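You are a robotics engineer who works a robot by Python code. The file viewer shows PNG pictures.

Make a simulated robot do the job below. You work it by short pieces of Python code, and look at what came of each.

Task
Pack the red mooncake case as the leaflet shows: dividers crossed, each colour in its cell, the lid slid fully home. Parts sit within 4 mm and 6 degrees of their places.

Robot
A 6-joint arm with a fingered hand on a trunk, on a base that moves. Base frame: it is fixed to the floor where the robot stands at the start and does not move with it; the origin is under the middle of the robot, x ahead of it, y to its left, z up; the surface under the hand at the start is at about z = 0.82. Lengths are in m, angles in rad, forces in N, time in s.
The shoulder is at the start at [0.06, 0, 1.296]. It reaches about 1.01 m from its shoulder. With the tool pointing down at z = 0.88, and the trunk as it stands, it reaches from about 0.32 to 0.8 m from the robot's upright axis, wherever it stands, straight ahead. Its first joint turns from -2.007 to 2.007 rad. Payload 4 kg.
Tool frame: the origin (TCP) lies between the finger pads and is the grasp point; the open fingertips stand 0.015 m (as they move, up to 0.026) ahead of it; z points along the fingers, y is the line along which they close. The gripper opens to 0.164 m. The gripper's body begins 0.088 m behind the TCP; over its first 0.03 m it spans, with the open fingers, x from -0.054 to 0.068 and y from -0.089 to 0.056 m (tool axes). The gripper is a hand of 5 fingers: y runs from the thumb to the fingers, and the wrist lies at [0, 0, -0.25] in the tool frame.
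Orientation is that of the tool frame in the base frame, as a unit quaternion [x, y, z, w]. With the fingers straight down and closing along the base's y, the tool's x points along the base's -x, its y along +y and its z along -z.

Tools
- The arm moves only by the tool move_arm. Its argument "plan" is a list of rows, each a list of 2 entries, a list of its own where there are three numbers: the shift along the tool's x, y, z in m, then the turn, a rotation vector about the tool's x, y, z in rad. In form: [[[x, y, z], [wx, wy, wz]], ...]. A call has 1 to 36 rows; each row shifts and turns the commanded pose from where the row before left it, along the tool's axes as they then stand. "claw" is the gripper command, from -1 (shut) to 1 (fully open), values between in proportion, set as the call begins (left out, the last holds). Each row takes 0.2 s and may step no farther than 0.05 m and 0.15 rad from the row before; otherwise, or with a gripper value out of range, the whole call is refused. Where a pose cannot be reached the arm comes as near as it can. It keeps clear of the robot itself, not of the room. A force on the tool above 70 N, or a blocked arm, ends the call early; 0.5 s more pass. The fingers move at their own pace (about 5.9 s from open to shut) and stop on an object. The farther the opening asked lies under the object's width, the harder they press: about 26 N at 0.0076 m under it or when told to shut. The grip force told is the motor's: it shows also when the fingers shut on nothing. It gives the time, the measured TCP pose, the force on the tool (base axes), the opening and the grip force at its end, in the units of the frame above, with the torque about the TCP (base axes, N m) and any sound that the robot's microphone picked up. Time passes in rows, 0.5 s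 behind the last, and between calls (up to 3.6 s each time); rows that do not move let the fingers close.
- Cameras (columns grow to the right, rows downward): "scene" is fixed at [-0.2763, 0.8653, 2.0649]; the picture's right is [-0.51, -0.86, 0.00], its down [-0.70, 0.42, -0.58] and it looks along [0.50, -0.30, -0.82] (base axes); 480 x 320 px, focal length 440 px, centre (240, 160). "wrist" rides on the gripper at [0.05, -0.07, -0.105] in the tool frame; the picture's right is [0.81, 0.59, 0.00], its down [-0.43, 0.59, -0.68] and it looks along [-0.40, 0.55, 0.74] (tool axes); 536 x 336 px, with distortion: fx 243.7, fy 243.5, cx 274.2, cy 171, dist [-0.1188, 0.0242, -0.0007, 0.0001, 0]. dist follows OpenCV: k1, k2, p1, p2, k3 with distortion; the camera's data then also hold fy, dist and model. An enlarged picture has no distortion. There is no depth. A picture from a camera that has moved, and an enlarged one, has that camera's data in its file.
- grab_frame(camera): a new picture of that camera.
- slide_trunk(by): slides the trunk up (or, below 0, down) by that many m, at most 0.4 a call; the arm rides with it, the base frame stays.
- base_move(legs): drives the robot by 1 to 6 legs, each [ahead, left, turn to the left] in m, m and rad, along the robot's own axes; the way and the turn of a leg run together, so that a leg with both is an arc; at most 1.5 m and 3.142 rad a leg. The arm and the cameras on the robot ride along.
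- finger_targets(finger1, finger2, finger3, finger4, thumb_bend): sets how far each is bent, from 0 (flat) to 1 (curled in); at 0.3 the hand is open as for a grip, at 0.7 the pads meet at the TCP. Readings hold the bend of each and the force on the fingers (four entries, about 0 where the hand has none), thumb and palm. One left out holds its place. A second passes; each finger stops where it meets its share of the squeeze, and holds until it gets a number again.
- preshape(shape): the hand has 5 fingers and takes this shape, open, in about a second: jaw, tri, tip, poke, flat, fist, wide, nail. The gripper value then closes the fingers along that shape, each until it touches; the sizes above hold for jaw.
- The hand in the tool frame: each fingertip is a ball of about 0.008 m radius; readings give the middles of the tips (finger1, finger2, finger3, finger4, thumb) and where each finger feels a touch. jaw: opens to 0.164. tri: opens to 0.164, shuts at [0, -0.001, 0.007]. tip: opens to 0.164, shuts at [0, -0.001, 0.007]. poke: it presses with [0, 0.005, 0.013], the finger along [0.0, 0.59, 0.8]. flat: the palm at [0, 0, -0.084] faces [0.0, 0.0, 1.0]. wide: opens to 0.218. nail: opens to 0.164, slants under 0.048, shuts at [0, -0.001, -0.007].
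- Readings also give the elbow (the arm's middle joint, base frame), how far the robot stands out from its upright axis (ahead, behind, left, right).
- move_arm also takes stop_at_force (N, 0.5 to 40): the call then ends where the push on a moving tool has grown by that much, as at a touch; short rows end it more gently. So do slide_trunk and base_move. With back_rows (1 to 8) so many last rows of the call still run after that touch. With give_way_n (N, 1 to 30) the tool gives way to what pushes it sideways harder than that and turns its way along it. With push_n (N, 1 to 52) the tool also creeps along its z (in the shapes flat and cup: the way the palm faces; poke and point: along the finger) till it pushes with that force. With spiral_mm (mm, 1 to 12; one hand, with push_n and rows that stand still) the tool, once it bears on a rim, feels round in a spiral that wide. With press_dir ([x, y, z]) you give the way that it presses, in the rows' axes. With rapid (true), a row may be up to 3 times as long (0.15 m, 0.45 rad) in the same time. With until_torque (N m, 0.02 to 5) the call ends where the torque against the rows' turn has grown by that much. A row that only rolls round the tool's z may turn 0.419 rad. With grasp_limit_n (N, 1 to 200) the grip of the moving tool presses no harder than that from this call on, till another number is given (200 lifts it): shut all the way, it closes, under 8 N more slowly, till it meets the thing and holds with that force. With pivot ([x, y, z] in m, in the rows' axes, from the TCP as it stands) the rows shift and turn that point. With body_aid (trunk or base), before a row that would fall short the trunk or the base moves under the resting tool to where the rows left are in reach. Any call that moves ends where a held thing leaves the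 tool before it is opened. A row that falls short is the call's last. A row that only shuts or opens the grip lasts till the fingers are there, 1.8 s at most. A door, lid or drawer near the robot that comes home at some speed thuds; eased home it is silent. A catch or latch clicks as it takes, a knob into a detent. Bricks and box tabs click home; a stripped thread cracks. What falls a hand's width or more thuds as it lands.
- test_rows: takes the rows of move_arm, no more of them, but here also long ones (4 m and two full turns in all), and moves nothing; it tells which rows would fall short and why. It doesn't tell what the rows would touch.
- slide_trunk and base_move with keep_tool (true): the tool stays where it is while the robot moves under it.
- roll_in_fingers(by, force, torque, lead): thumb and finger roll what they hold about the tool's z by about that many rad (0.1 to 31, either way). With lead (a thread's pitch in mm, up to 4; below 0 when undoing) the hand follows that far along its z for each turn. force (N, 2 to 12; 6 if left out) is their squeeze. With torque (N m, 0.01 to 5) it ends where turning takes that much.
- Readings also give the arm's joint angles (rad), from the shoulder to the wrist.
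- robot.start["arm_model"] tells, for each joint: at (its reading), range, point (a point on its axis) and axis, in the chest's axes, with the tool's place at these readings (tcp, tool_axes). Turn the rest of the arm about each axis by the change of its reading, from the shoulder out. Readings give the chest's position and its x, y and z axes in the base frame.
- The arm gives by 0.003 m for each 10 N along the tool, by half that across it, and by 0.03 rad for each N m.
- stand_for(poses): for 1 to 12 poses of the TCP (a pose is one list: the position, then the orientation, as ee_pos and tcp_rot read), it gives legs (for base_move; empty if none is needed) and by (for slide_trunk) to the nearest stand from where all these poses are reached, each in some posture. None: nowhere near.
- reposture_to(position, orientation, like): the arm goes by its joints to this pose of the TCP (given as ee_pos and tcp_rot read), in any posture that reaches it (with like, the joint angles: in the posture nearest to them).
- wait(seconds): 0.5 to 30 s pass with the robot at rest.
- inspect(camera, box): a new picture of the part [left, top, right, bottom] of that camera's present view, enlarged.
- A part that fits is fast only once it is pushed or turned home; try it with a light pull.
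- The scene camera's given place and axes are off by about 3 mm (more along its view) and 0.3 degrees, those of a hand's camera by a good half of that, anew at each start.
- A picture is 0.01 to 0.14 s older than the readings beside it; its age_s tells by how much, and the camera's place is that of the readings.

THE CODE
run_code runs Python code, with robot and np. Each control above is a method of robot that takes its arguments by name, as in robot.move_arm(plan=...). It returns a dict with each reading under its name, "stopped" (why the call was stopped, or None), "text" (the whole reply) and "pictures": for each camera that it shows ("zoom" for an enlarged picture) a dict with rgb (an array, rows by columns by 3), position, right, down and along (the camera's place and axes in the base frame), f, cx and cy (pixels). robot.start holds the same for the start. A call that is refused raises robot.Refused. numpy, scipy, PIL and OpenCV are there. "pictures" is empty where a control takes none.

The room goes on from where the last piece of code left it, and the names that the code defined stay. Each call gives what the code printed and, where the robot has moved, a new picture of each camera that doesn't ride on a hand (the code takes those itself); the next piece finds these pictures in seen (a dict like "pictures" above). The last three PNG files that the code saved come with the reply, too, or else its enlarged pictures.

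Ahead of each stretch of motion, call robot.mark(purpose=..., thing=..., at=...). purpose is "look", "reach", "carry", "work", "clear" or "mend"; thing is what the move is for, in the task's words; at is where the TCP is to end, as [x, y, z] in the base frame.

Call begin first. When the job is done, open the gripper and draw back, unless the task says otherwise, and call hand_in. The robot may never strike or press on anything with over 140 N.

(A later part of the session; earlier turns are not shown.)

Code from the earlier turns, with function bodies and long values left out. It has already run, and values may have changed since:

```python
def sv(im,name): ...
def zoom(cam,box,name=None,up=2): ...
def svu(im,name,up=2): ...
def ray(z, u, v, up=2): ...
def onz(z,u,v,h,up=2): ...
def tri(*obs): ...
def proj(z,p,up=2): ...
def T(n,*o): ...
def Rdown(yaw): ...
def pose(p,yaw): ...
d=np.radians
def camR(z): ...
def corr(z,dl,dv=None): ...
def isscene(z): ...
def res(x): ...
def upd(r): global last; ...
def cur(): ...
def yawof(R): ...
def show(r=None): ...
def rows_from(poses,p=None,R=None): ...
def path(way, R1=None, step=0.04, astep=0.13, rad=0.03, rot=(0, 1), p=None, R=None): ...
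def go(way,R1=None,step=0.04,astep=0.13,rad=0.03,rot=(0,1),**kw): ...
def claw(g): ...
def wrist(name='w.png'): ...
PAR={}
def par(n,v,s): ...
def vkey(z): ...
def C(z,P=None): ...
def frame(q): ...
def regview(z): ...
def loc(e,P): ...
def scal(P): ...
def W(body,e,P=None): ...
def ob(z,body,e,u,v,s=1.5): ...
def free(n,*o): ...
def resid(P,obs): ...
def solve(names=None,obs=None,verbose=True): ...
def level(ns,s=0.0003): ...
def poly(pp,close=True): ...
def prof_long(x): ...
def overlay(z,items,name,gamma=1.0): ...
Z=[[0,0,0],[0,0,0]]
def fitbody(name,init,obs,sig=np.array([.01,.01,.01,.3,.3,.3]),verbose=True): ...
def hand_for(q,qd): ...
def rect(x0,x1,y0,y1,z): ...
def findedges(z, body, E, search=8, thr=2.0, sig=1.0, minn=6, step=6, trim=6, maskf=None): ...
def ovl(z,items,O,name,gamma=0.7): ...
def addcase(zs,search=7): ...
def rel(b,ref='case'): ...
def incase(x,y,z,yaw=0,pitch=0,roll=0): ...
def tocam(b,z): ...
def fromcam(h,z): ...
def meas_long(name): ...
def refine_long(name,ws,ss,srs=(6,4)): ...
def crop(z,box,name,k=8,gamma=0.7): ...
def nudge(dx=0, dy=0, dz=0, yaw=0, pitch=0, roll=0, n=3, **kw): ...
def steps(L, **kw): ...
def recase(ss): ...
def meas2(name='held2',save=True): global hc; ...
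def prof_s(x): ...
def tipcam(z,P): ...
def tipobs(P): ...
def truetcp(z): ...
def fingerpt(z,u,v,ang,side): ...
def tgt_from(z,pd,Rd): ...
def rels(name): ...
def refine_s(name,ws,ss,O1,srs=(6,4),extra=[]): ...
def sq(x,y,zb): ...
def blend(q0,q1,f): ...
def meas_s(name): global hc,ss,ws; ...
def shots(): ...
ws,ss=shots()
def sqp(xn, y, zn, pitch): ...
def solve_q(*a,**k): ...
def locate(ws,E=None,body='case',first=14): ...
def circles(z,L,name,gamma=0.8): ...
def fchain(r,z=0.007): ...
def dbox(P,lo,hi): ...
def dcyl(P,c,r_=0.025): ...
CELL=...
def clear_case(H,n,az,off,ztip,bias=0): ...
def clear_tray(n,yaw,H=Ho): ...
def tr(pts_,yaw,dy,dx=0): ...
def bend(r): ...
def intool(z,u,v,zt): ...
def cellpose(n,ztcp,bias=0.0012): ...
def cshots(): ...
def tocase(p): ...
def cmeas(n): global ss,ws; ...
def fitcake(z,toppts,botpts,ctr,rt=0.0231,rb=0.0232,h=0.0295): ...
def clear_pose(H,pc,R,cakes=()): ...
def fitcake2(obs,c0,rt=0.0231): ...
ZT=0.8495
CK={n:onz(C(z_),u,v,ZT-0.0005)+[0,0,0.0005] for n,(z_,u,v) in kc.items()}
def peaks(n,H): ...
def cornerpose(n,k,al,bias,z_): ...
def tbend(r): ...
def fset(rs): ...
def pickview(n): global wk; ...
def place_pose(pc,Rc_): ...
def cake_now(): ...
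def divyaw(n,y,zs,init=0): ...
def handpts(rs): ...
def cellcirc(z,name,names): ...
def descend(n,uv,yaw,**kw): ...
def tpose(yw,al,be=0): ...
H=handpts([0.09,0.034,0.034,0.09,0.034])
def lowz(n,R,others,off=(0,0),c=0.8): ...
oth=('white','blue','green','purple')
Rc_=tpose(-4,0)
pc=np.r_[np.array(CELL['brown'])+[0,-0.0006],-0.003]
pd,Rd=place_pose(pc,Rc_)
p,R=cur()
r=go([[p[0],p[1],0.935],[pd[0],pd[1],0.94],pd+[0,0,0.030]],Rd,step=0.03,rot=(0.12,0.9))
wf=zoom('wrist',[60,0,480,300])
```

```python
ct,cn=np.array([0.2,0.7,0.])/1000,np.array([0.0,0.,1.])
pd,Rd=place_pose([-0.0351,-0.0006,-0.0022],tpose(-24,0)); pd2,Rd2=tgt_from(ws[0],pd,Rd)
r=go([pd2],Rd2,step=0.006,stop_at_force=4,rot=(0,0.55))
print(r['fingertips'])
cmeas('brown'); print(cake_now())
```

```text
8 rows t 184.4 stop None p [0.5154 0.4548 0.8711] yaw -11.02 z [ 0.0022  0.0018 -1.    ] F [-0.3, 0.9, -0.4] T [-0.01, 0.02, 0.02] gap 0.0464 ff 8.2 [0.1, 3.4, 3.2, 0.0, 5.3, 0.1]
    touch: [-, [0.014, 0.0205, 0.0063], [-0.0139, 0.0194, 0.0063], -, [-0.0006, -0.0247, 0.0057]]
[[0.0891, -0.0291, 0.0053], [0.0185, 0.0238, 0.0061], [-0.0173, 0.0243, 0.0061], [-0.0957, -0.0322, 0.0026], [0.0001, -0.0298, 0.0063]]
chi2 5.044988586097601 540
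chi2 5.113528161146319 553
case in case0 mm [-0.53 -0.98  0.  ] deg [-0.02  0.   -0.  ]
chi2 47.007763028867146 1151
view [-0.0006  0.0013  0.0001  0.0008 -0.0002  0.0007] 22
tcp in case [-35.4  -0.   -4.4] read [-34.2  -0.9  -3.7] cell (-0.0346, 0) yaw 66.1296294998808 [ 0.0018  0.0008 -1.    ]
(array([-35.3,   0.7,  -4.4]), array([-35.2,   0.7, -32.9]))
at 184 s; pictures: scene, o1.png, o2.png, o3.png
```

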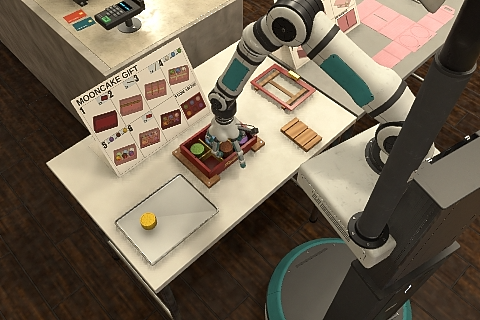

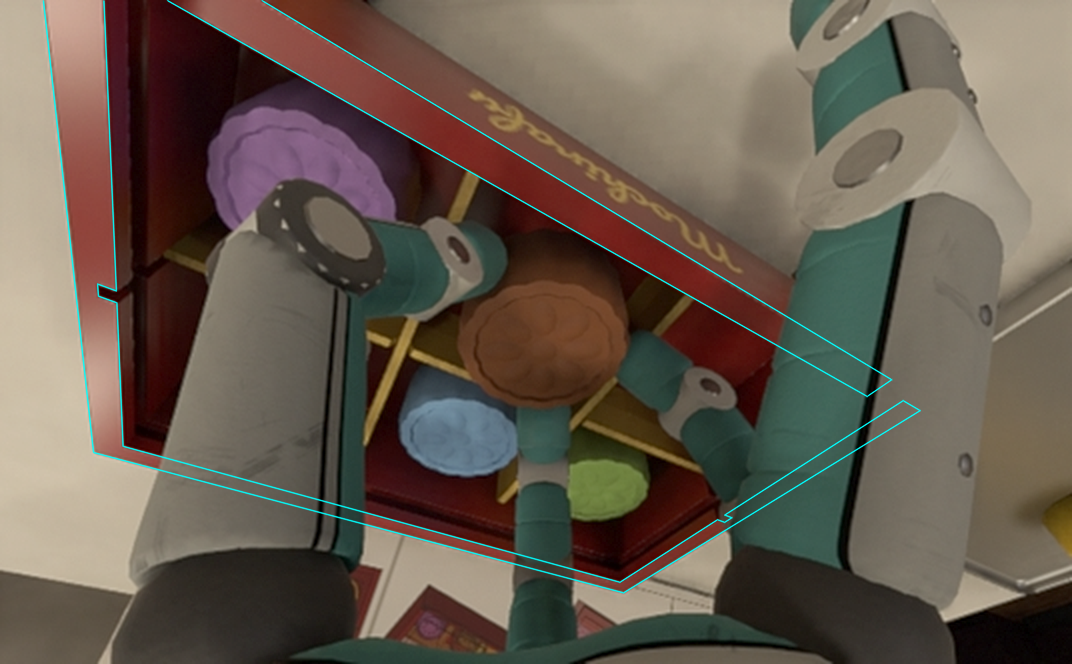

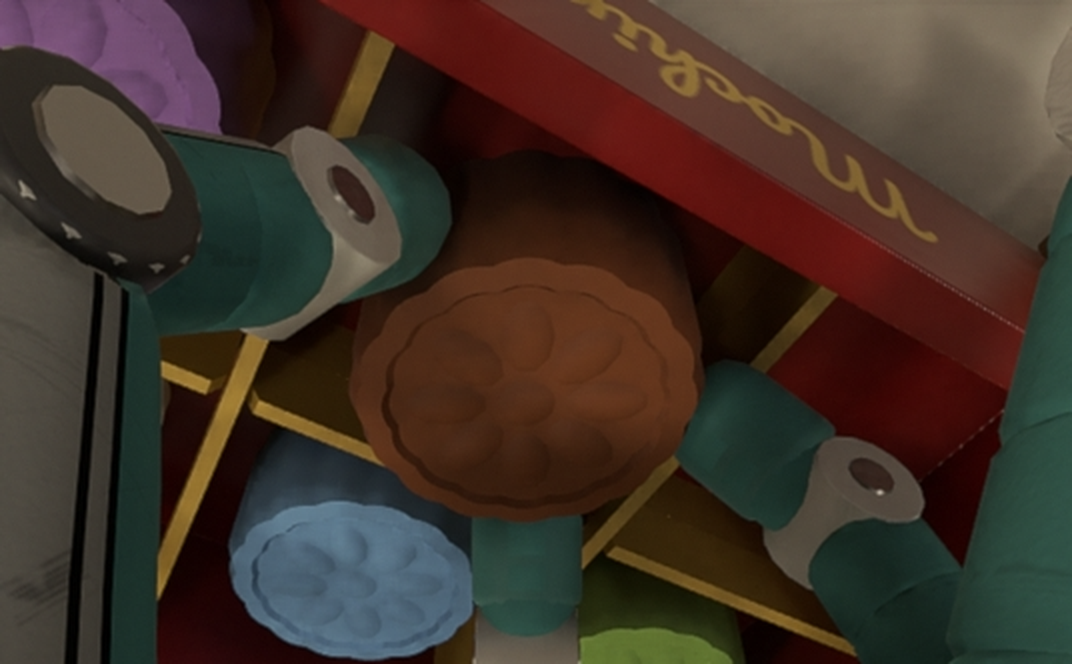

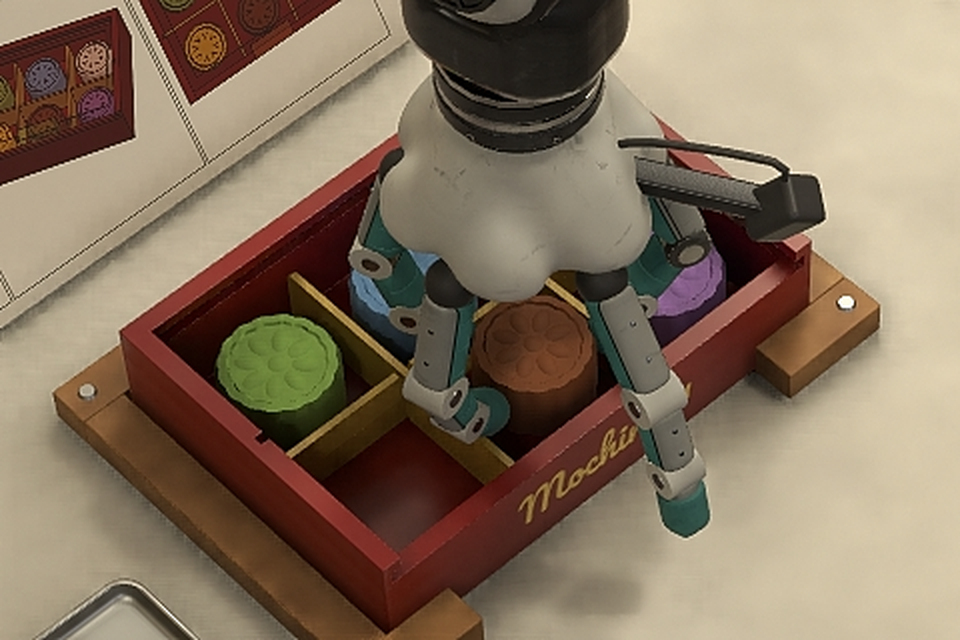

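```python
p,R=cur(); robot.mark(purpose='clear',thing='brown mooncake',at=[float(p[0]),float(p[1]),0.92])
r=upd(robot.move_arm(plan=[Z],claw=claw(0.056))); show(); print(r['fingertips'])
cmeas('brown')
cellcirc(ws[0],'o2.png',['brown','blue'])
```

```text
t 185.9 stop None p [0.515  0.4552 0.8711] yaw -11.02 z [ 0.0022  0.0018 -1.    ] F [-0.8, 0.3, 0.1] T [0.0, 0.01, 0.01] gap 0.0551 ff 0.0 [0.0, 0.1, 0.0, 0.0, 0.1, 0.0]
[[0.1095, -0.0365, -0.0072], [0.0209, 0.0294, 0.0066], [-0.0207, 0.0289, 0.006], [-0.1083, -0.0352, -0.0065], [-0.0001, -0.0346, 0.0055]]
chi2 6.533697879394556 548
chi2 6.853642647657497 561
case in case0 mm [-0.53 -0.99  0.  ] deg [-0.01  0.   -0.  ]
chi2 46.82946586582188 1180
view [-0.0005  0.0013  0.0001  0.0008 -0.0005  0.0008] 22
tcp in case [-35.6   0.5  -4.5] read [-34.5  -0.4  -3.7] cell (-0.0346, 0) yaw 66.12153406317853 [ 0.0022  0.0009 -1.    ]
at 186 s; pictures: scene, o1.png, o3.png, o2.png
```

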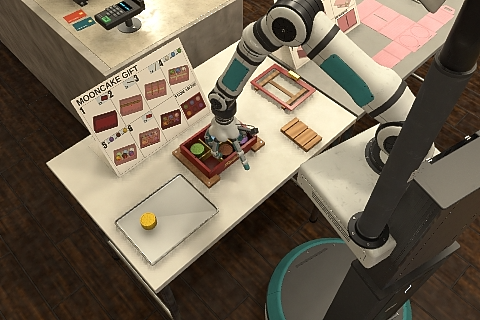

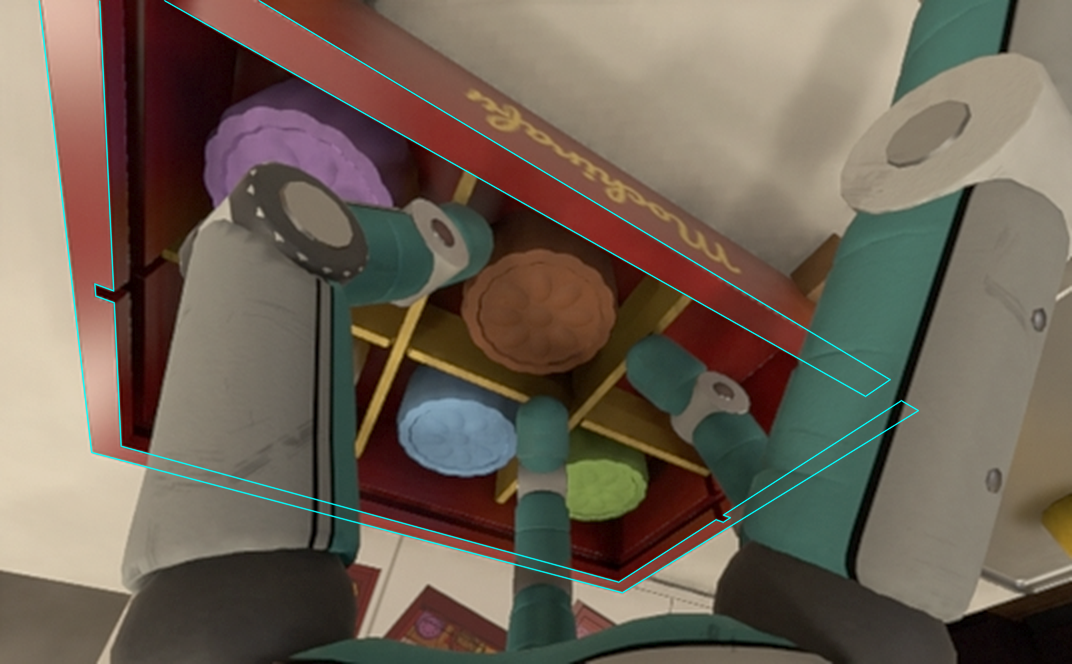

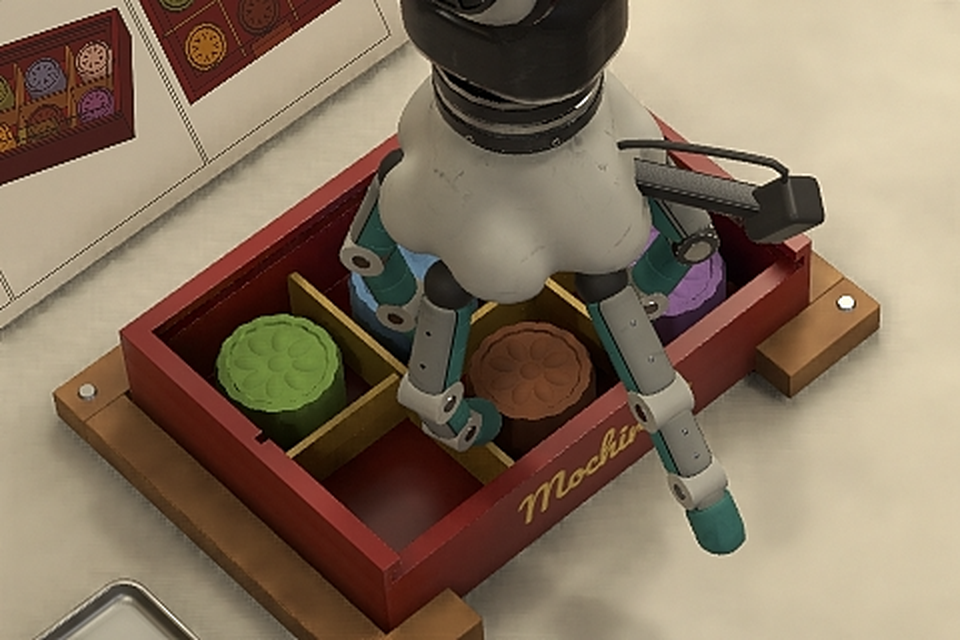

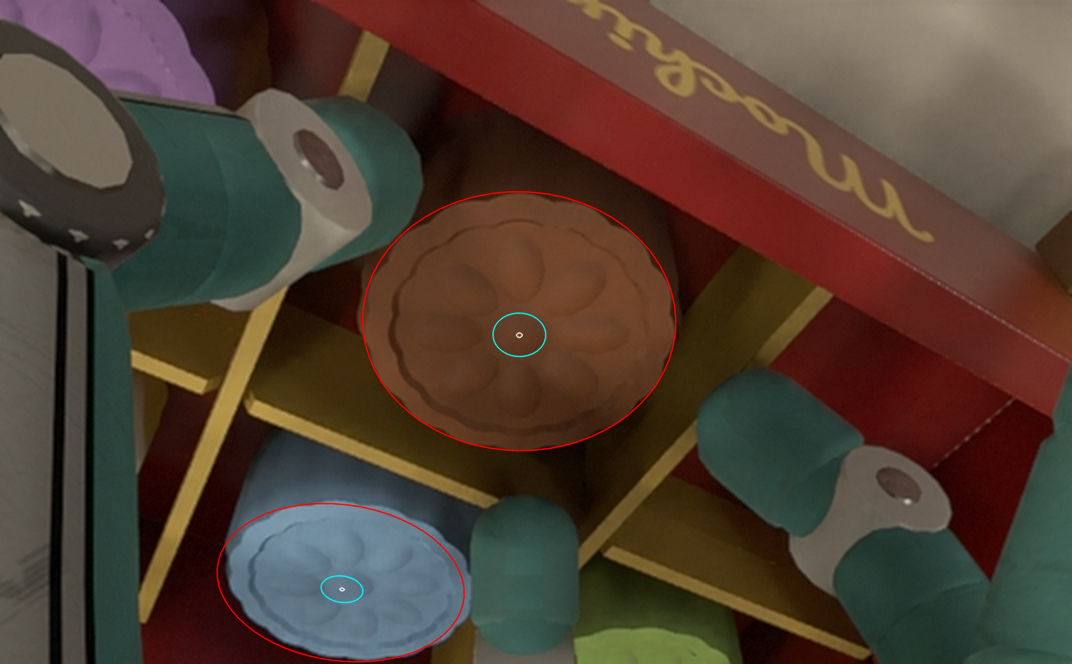

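```python
p,R=cur(); g=CK['yellow'].copy()+[0.0015,0.001,0]; g[2]=0.880
robot.mark(purpose='reach',thing='yellow mooncake',at=[float(g[0]),float(g[1]),ZT+0.0012])
r=go([[p[0],p[1],0.93],[g[0],g[1],0.922],g],Rdown(d(-60)),step=0.03,rot=(0.15,0.95))
pickview('yellow')
```

```text
17 rows t 189.8 stop None p [0.4096 0.7942 0.8795] yaw -59.84 z [ 0.0017 -0.001  -1.    ] F [-0.4, 0.5, 0.4] T [0.03, -0.02, 0.03] gap 0.0557 ff 0.1 [0.0, 0.0, 0.1, 0.0, 0.0, 0.0]
at 190 s; pictures: scene, o1.png
```

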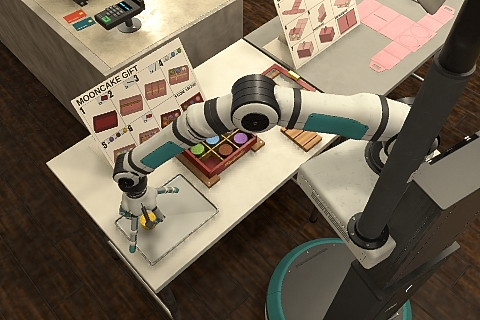

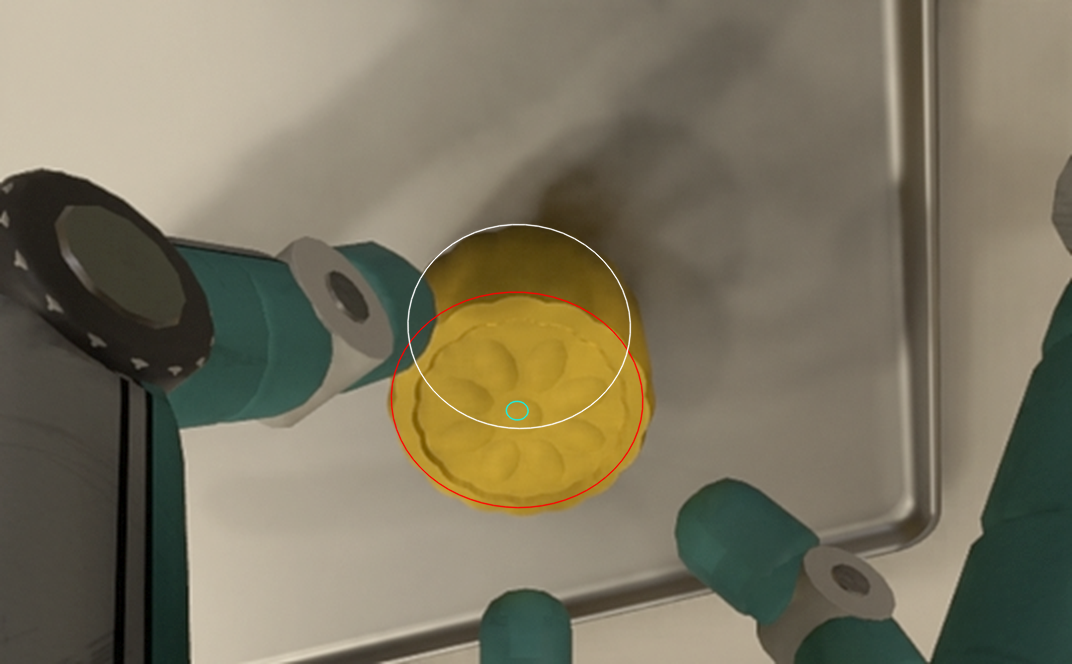

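```python
r=descend('yellow',(521,413),-60)
zz=zoom('wrist',[180,60,370,220],'o1.png')
```

```text
cake [0.0007 0.0007 0.0015]
4 rows t 191.0 stop None p [0.413  0.7946 0.8535] yaw -60.16 z [ 0.0013  0.0062 -1.    ] F [1.1, -0.2, 0.1] T [-0.01, 0.01, -0.01] gap 0.0557 ff 0.0 [0.0, 0.1, 0.1, 0.0, 0.1, 0.0]
at 191 s; pictures: scene, o1.png
```

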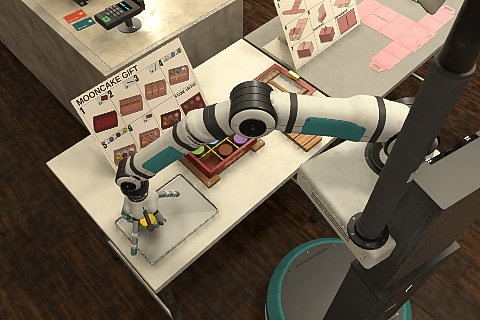

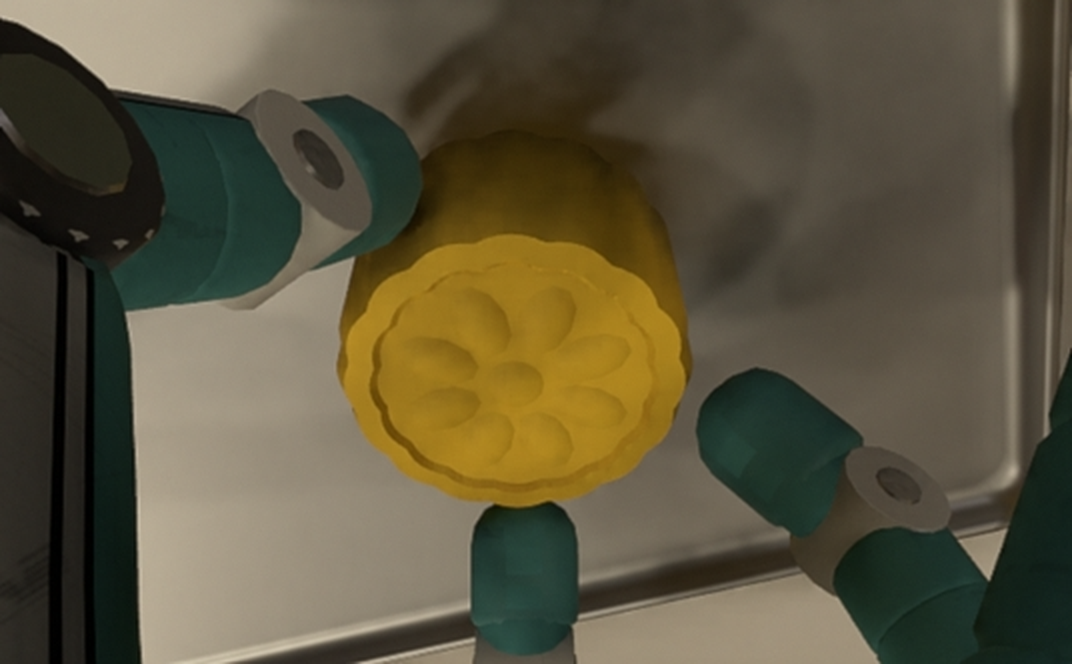

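```python
r=upd(robot.move_arm(plan=[[[0.0003,-0.0016,0],[0,0,0]],Z,Z],claw=claw(0.036),grasp_limit_n=8)); show(); print(r['fingertips'],r['bend'])
zz=zoom('wrist',[180,60,370,220],'o1.png')
oth=('white','blue','green','purple','brown')
for al in (0,2):
  for yw in (-112,-116,-120,-124):
    print(al,yw,[clear_pose(handpts([r4,0.035,0.035,r4,0.035]),[-0.0346,0.069,0.004],tpose(yw,al),oth) for r4 in (0.09,0.105,0.118)])
```

```text
t 192.0 stop None p [0.4117 0.7929 0.8519] yaw -60.26 z [-0.0004  0.0072 -1.    ] F [1.4, 0.6, -0.5] T [-0.01, -0.02, 0.0] gap 0.0467 ff 7.7 [0.0, 3.6, 3.3, 0.1, 5.6, 0.0]
    touch: [-, [0.0136, 0.0201, 0.0052], [-0.0138, 0.0193, 0.0066], -, [-0.0003, -0.0232, 0.006]]
[[0.1083, -0.0358, -0.0076], [0.0181, 0.0253, 0.0058], [-0.0188, 0.0251, 0.0064], [-0.1084, -0.035, -0.0056], [0.0, -0.0291, 0.0062]] [0.09, 0.59, 0.59, 0.09, 0.59]
0 -112 [array([34.8, 10.5, 10.8,  9.9, -0.2]), array([44.8, 10.5, 10.8, 22.5, -0.2]), array([54.2, 10.5, 10.8, 34.7, -0.2])]
0 -116 [array([34.3, 10.5, 10.6, 14.1, -0.1]), array([44.3, 10.5, 10.6, 27.1, -0.1]), array([53.8, 10.5, 10.6, 39.7, -0.1])]
0 -120 [array([33.4, 10.5, 10.5, 18.1,  0.2]), array([43.5, 10.5, 10.5, 31.6,  0.2]), array([53.1, 10.5, 10.5, 44.2,  0.2])]
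0 -124 [array([32.1, 10.5, 10.5, 22. ,  0.6]), array([42.4, 10.5, 10.5, 35.6,  0.6]), array([52.1, 10.5, 10.5, 48.2,  0.6])]
2 -112 [array([35. ,  9.5,  9.8, 10.6,  1. ]), array([45. ,  9.5,  9.8, 23.1,  1. ]), array([54.5,  9.5,  9.8, 35.2,  1. ])]
2 -116 [array([34.5,  9.5,  9.6, 14.7,  1.1]), array([44.5,  9.5,  9.6, 27.7,  1.1]), array([54.1,  9.5,  9.6, 40.1,  1.1])]
2 -120 [array([33.5,  9.5,  9.5, 18.7,  1.3]), array([43.7,  9.5,  9.5, 32.1,  1.3]), array([53.3,  9.5,  9.5, 44.6,  1.3])]
2 -124 [array([32.2,  9.5,  9.5, 22.5,  1.7]), array([42.5,  9.5,  9.5, 36. ,  1.7]), array([52.3,  9.5,  9.5, 48.5,  1.7])]
at 192 s; pictures: scene, o1.png
```

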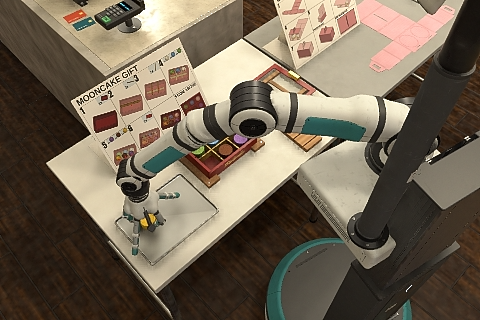

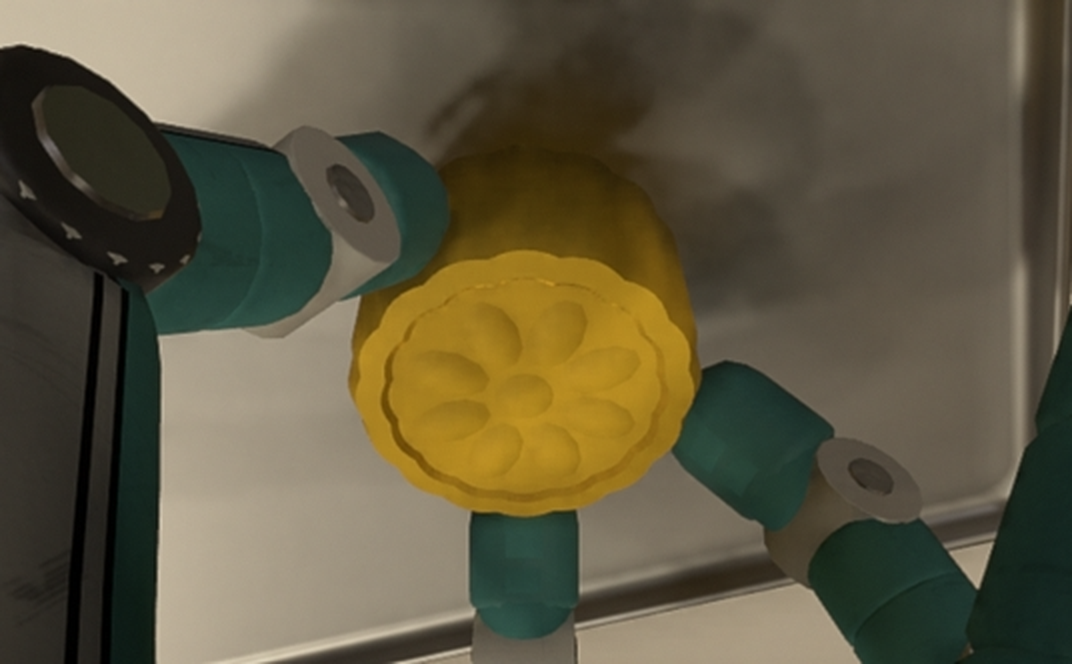

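```python
Rc_=tpose(-122,1); pc=np.r_[np.array(CELL['yellow'])+[0.0003,-0.0002],0.0045]; pd,Rd=place_pose(pc,Rc_); print(pc,pd,yawof(Rd))
robot.mark(purpose='carry',thing='yellow mooncake',at=list(map(float,pd)))
p,R=cur()
r=go([[p[0],p[1],0.935],[pd[0],pd[1],0.94],pd+[0,0,0.030]],Rd,step=0.028,rot=(0.12,0.9))
print(r['fingertips'])
cmeas('yellow')
```

```text
[-0.0343  0.0688  0.0045] [0.4998 0.5227 0.8793] -109.08974935578779
16 rows t 195.5 stop None p [0.4973 0.5216 0.9116] yaw -109.06 z [-0.0212  0.0021 -0.9998] F [0.1, 0.6, -0.4] T [-0.02, 0.0, -0.02] gap 0.0465 ff 7.6 [0.0, 3.9, 3.5, 0.1, 5.9, 0.0]
    touch: [-, [0.0146, 0.0206, 0.0062], [-0.0137, 0.02, 0.0056], -, [-0.0004, -0.0238, 0.0063]]
[[0.0892, -0.0294, 0.0064], [0.0177, 0.0246, 0.0063], [-0.0188, 0.0251, 0.0064], [-0.0891, -0.0287, 0.0053], [0.0001, -0.0294, 0.0059]]
chi2 5.130807008815058 597
chi2 7.050037844337584 609
case in case0 mm [-0.54 -0.99  0.  ] deg [-0.03  0.   -0.  ]
chi2 57.35649989899123 1112
view [ 0.0001  0.      0.     -0.0003  0.0012 -0.0009] 24
tcp in case [-37.4  68.8  35.8] read [-36.9  68.2  36.8] cell (-0.0346, 0.069) yaw -32.08887970099106 [-0.0212  0.0015 -0.9997]
at 196 s; pictures: scene, o1.png, o2.png, o3.png
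```

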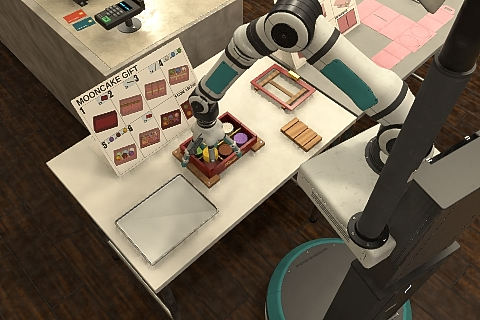

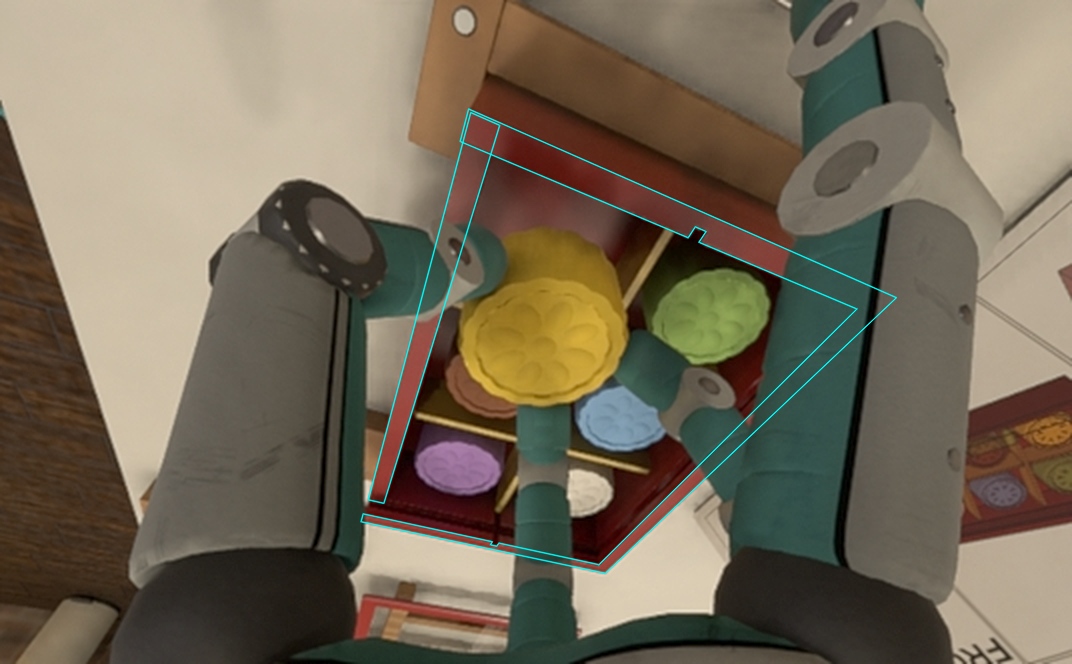

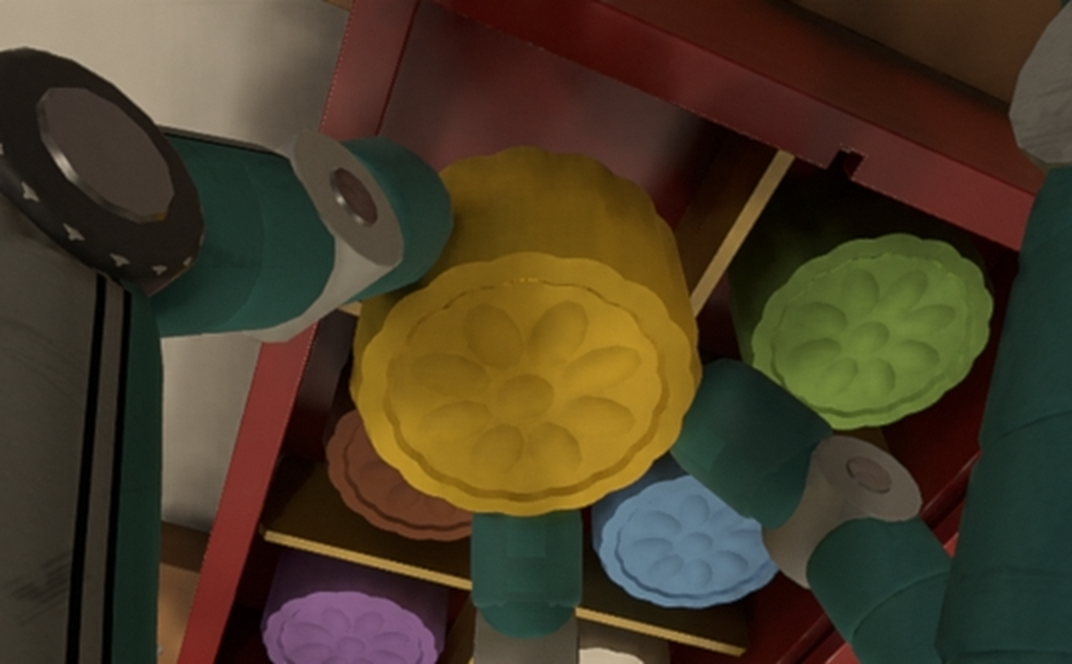

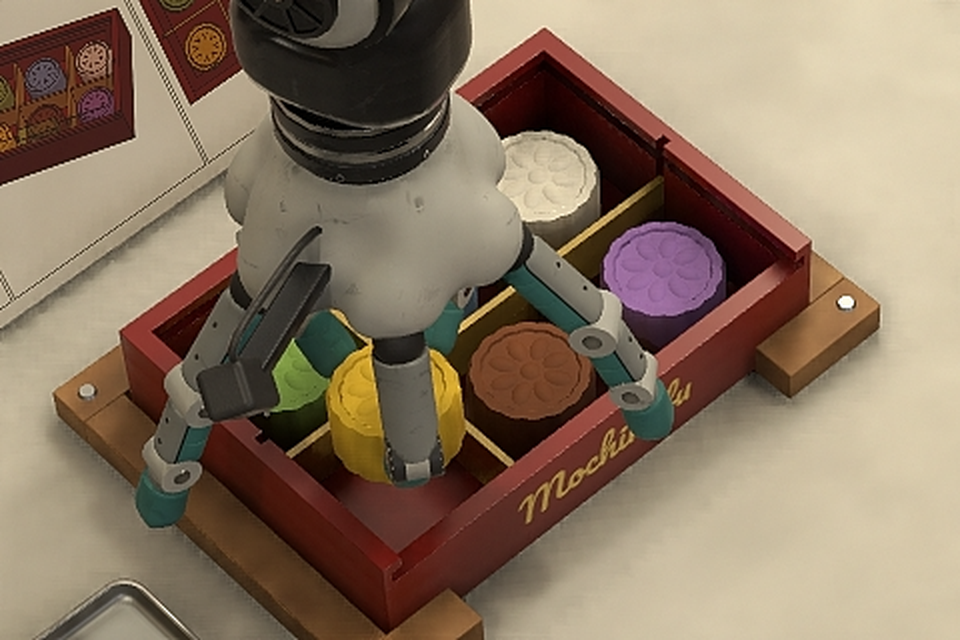

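```python
ct,cn=np.array([0.2,0.2,1.])/1000,np.array([0.0,0.,1.])
pd,Rd=place_pose([-0.0347,0.0688,0.0045],Rc_); pd2,Rd2=tgt_from(ws[0],pd,Rd)
r=go([pd2],cur()[1],step=0.008,stop_at_force=4)
cmeas('yellow'); print(cake_now())
```

```text
7 rows t 197.5 stop None p [0.5034 0.5226 0.8801] yaw -109.06 z [-0.0184  0.0016 -0.9998] F [-0.2, 0.2, -0.2] T [0.02, 0.0, 0.03] gap 0.0465 ff 8.1 [0.0, 4.1, 3.8, 0.0, 6.2, 0.1]
    touch: [-, [0.0132, 0.0202, 0.0059], [-0.0155, 0.0189, 0.0058], -, [0.0003, -0.024, 0.006]]
chi2 13.599562114906313 587
chi2 4.740639385679988 591
case in case0 mm [-0.53 -1.01  0.  ] deg [-0.02  0.   -0.  ]
chi2 38.874961500185776 1216
view [-0.0002 -0.0007 -0.0005 -0.0002  0.0023  0.0003] 25
tcp in case [-32.3  68.8   4.2] read [-30.8  67.9   5.3] cell (-0.0346, 0.069) yaw -32.036404600577356 [-0.02    0.0019 -0.9998]
(array([-32.1,  68.9,   3.2]), array([-32.6,  69.1, -25.3]))
at 198 s; pictures: scene, o1.png, o2.png, o3.png
```

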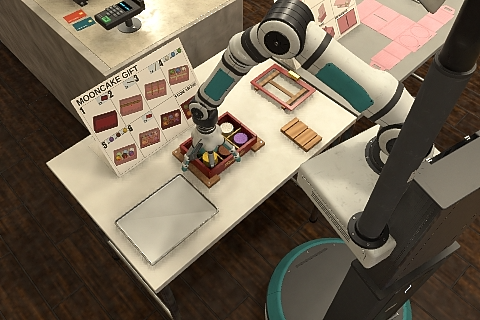

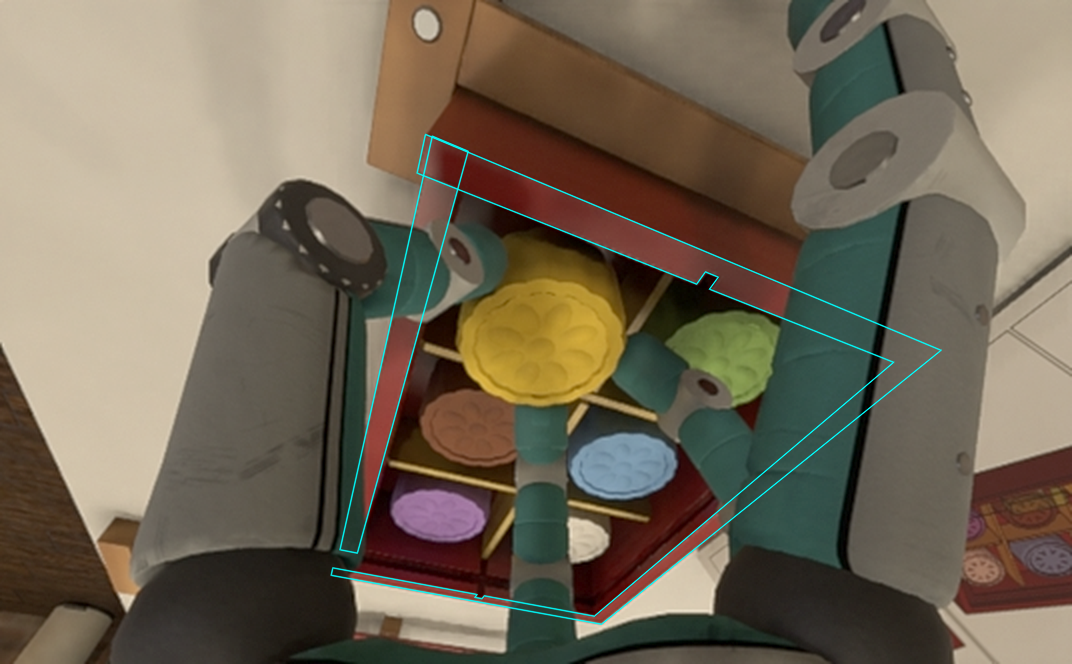

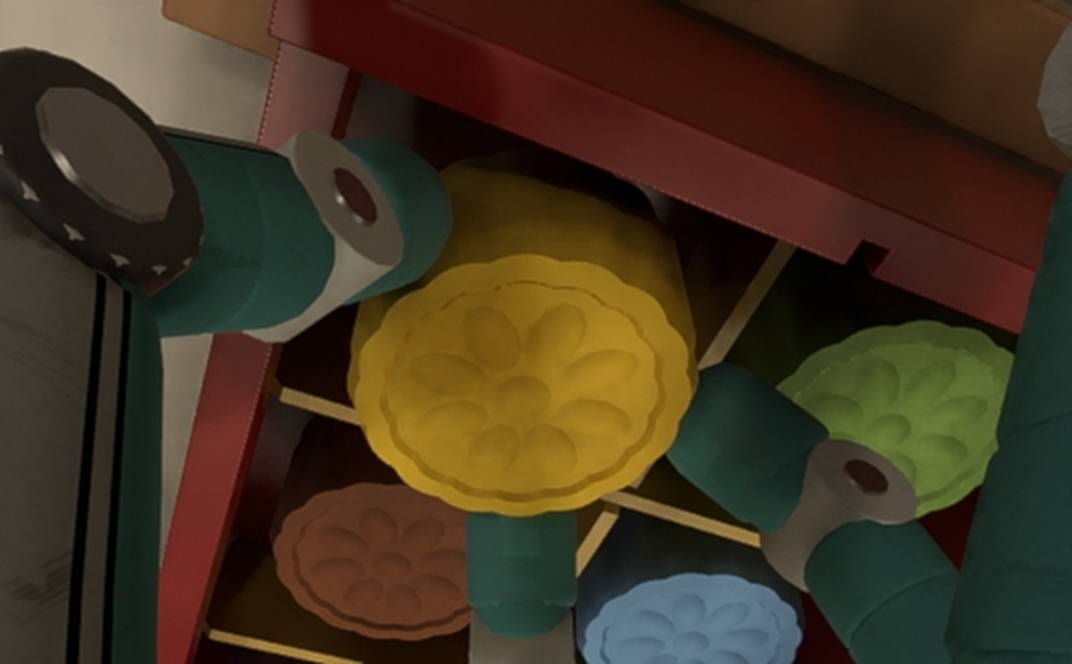

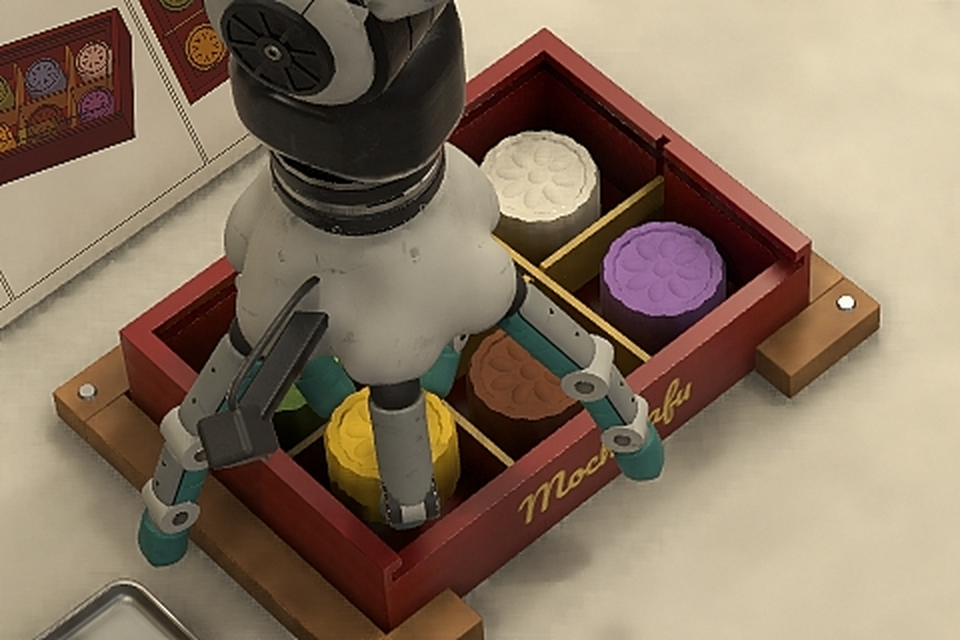

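```python
r=steps([(-0.9,0,0)])
cmeas('yellow'); print(cake_now()); pt,Rt=truetcp(ws[0]); print(clear_pose(H,tocase(pt)/1000,frame(PAR['case'])[1].T@Rt,oth))
```

```text
t 198.0 stop None p [0.5012 0.5225 0.8798] yaw -109.06 z [-0.0184  0.0016 -0.9998] F [0.7, 0.0, -0.7] T [0.01, 0.01, -0.01] gap 0.0461 ff 8.2 [0.0, 4.2, 4.0, 0.0, 6.3, 0.1]
    touch: [-, [0.014, 0.0198, 0.0062], [-0.0146, 0.0188, 0.0065], -, [0.0, -0.0242, 0.006]]
chi2 7.671899378434704 581
chi2 6.785342426685603 590
case in case0 mm [-0.53 -1.01  0.  ] deg [-0.02  0.   -0.  ]
chi2 43.46784316910286 1203
view [-0.0005 -0.0003  0.0008 -0.0017  0.0006  0.0001] 25
tcp in case [-33.4  68.5   3.5] read [-32.9  68.3   5. ] cell (-0.0346, 0.069) yaw -32.0302042560898 [-0.0196  0.001  -0.9998]
(array([-33.1,  68.6,   2.5]), array([-33.7,  68.7, -26. ]))
[32.1  9.4  9.6 19.3  1.3]
at 198 s; pictures: scene, o1.png, o2.png, o3.png
```

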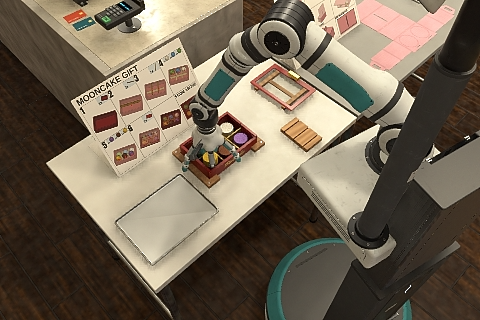

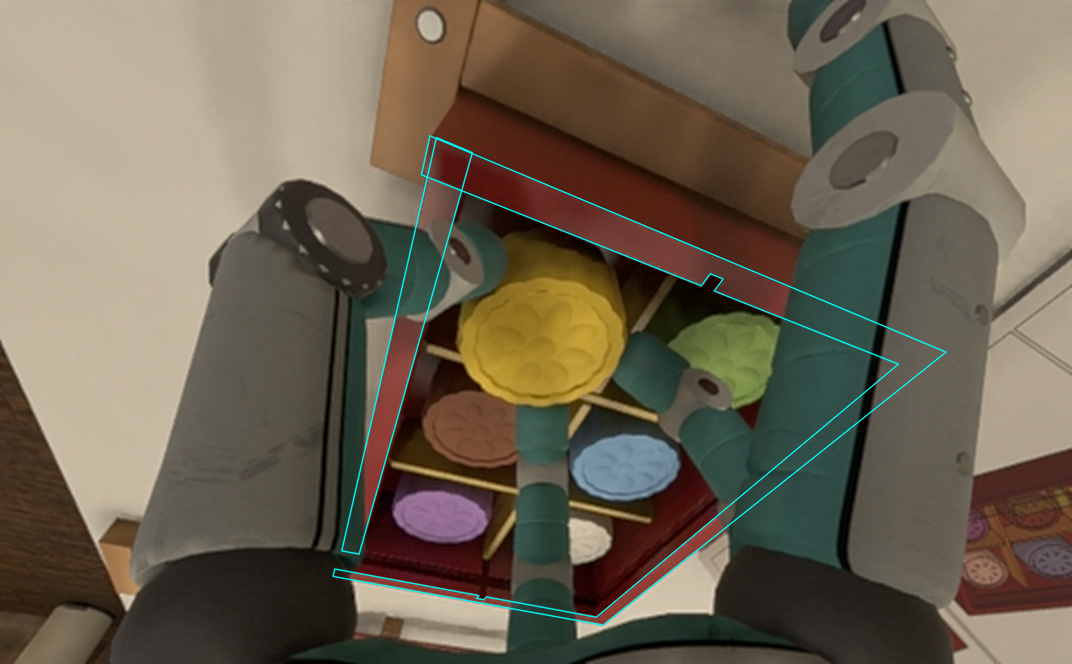

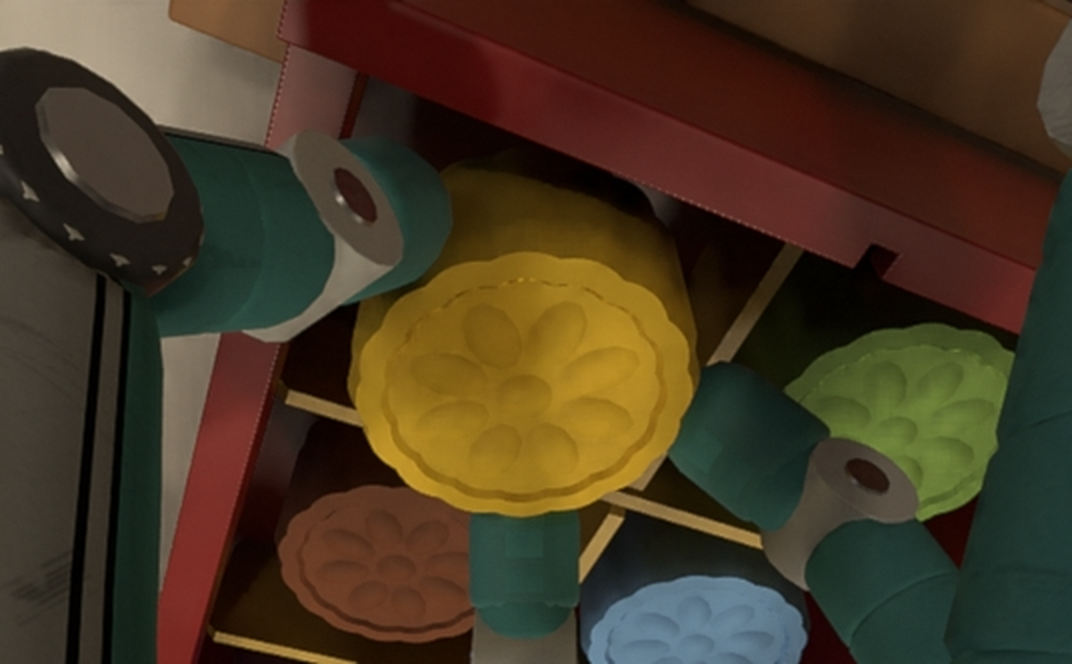

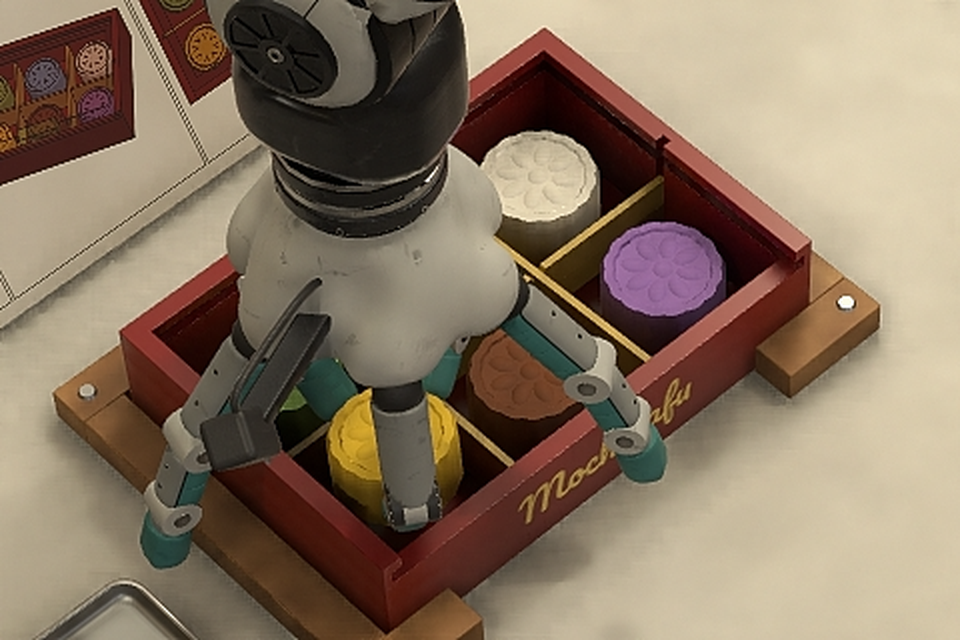

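```python
p,R=cur(); robot.mark(purpose='clear',thing='yellow mooncake',at=[float(p[0]),float(p[1]),0.92])
r=upd(robot.move_arm(plan=[Z],claw=claw(0.055))); show(); print(r['fingertips'])
cmeas('yellow')
cellcirc(ws[0],'o2.png',['yellow','brown','blue','green'])
zl2=zoom('scene',[243,60,323,113],'o1.png')
```

```text
t 199.5 stop None p [0.5013 0.5226 0.8801] yaw -109.06 z [-0.0184  0.0016 -0.9998] F [0.3, 0.1, 0.4] T [0.01, 0.01, 0.0] gap 0.0553 ff 0.0 [0.1, 0.1, 0.0, 0.0, 0.0, 0.0]
[[0.1079, -0.0353, -0.0073], [0.02, 0.0277, 0.0052], [-0.021, 0.0286, 0.0061], [-0.108, -0.0352, -0.006], [-0.0001, -0.035, 0.0058]]
chi2 5.221443356199067 569
chi2 4.801942985819476 580
case in case0 mm [-0.53 -1.    0.  ] deg [-0.02  0.   -0.  ]
chi2 52.496806304016275 1313
view [-0.0006 -0.0003  0.0009 -0.0016  0.0008  0.0006] 26
tcp in case [-33.3  68.6   3.9] read [-32.8  68.3   5.3] cell (-0.0346, 0.069) yaw -32.00310773276786 [-0.0198  0.0011 -0.9998]
at 200 s; pictures: scene, o3.png, o2.png, o1.png
```

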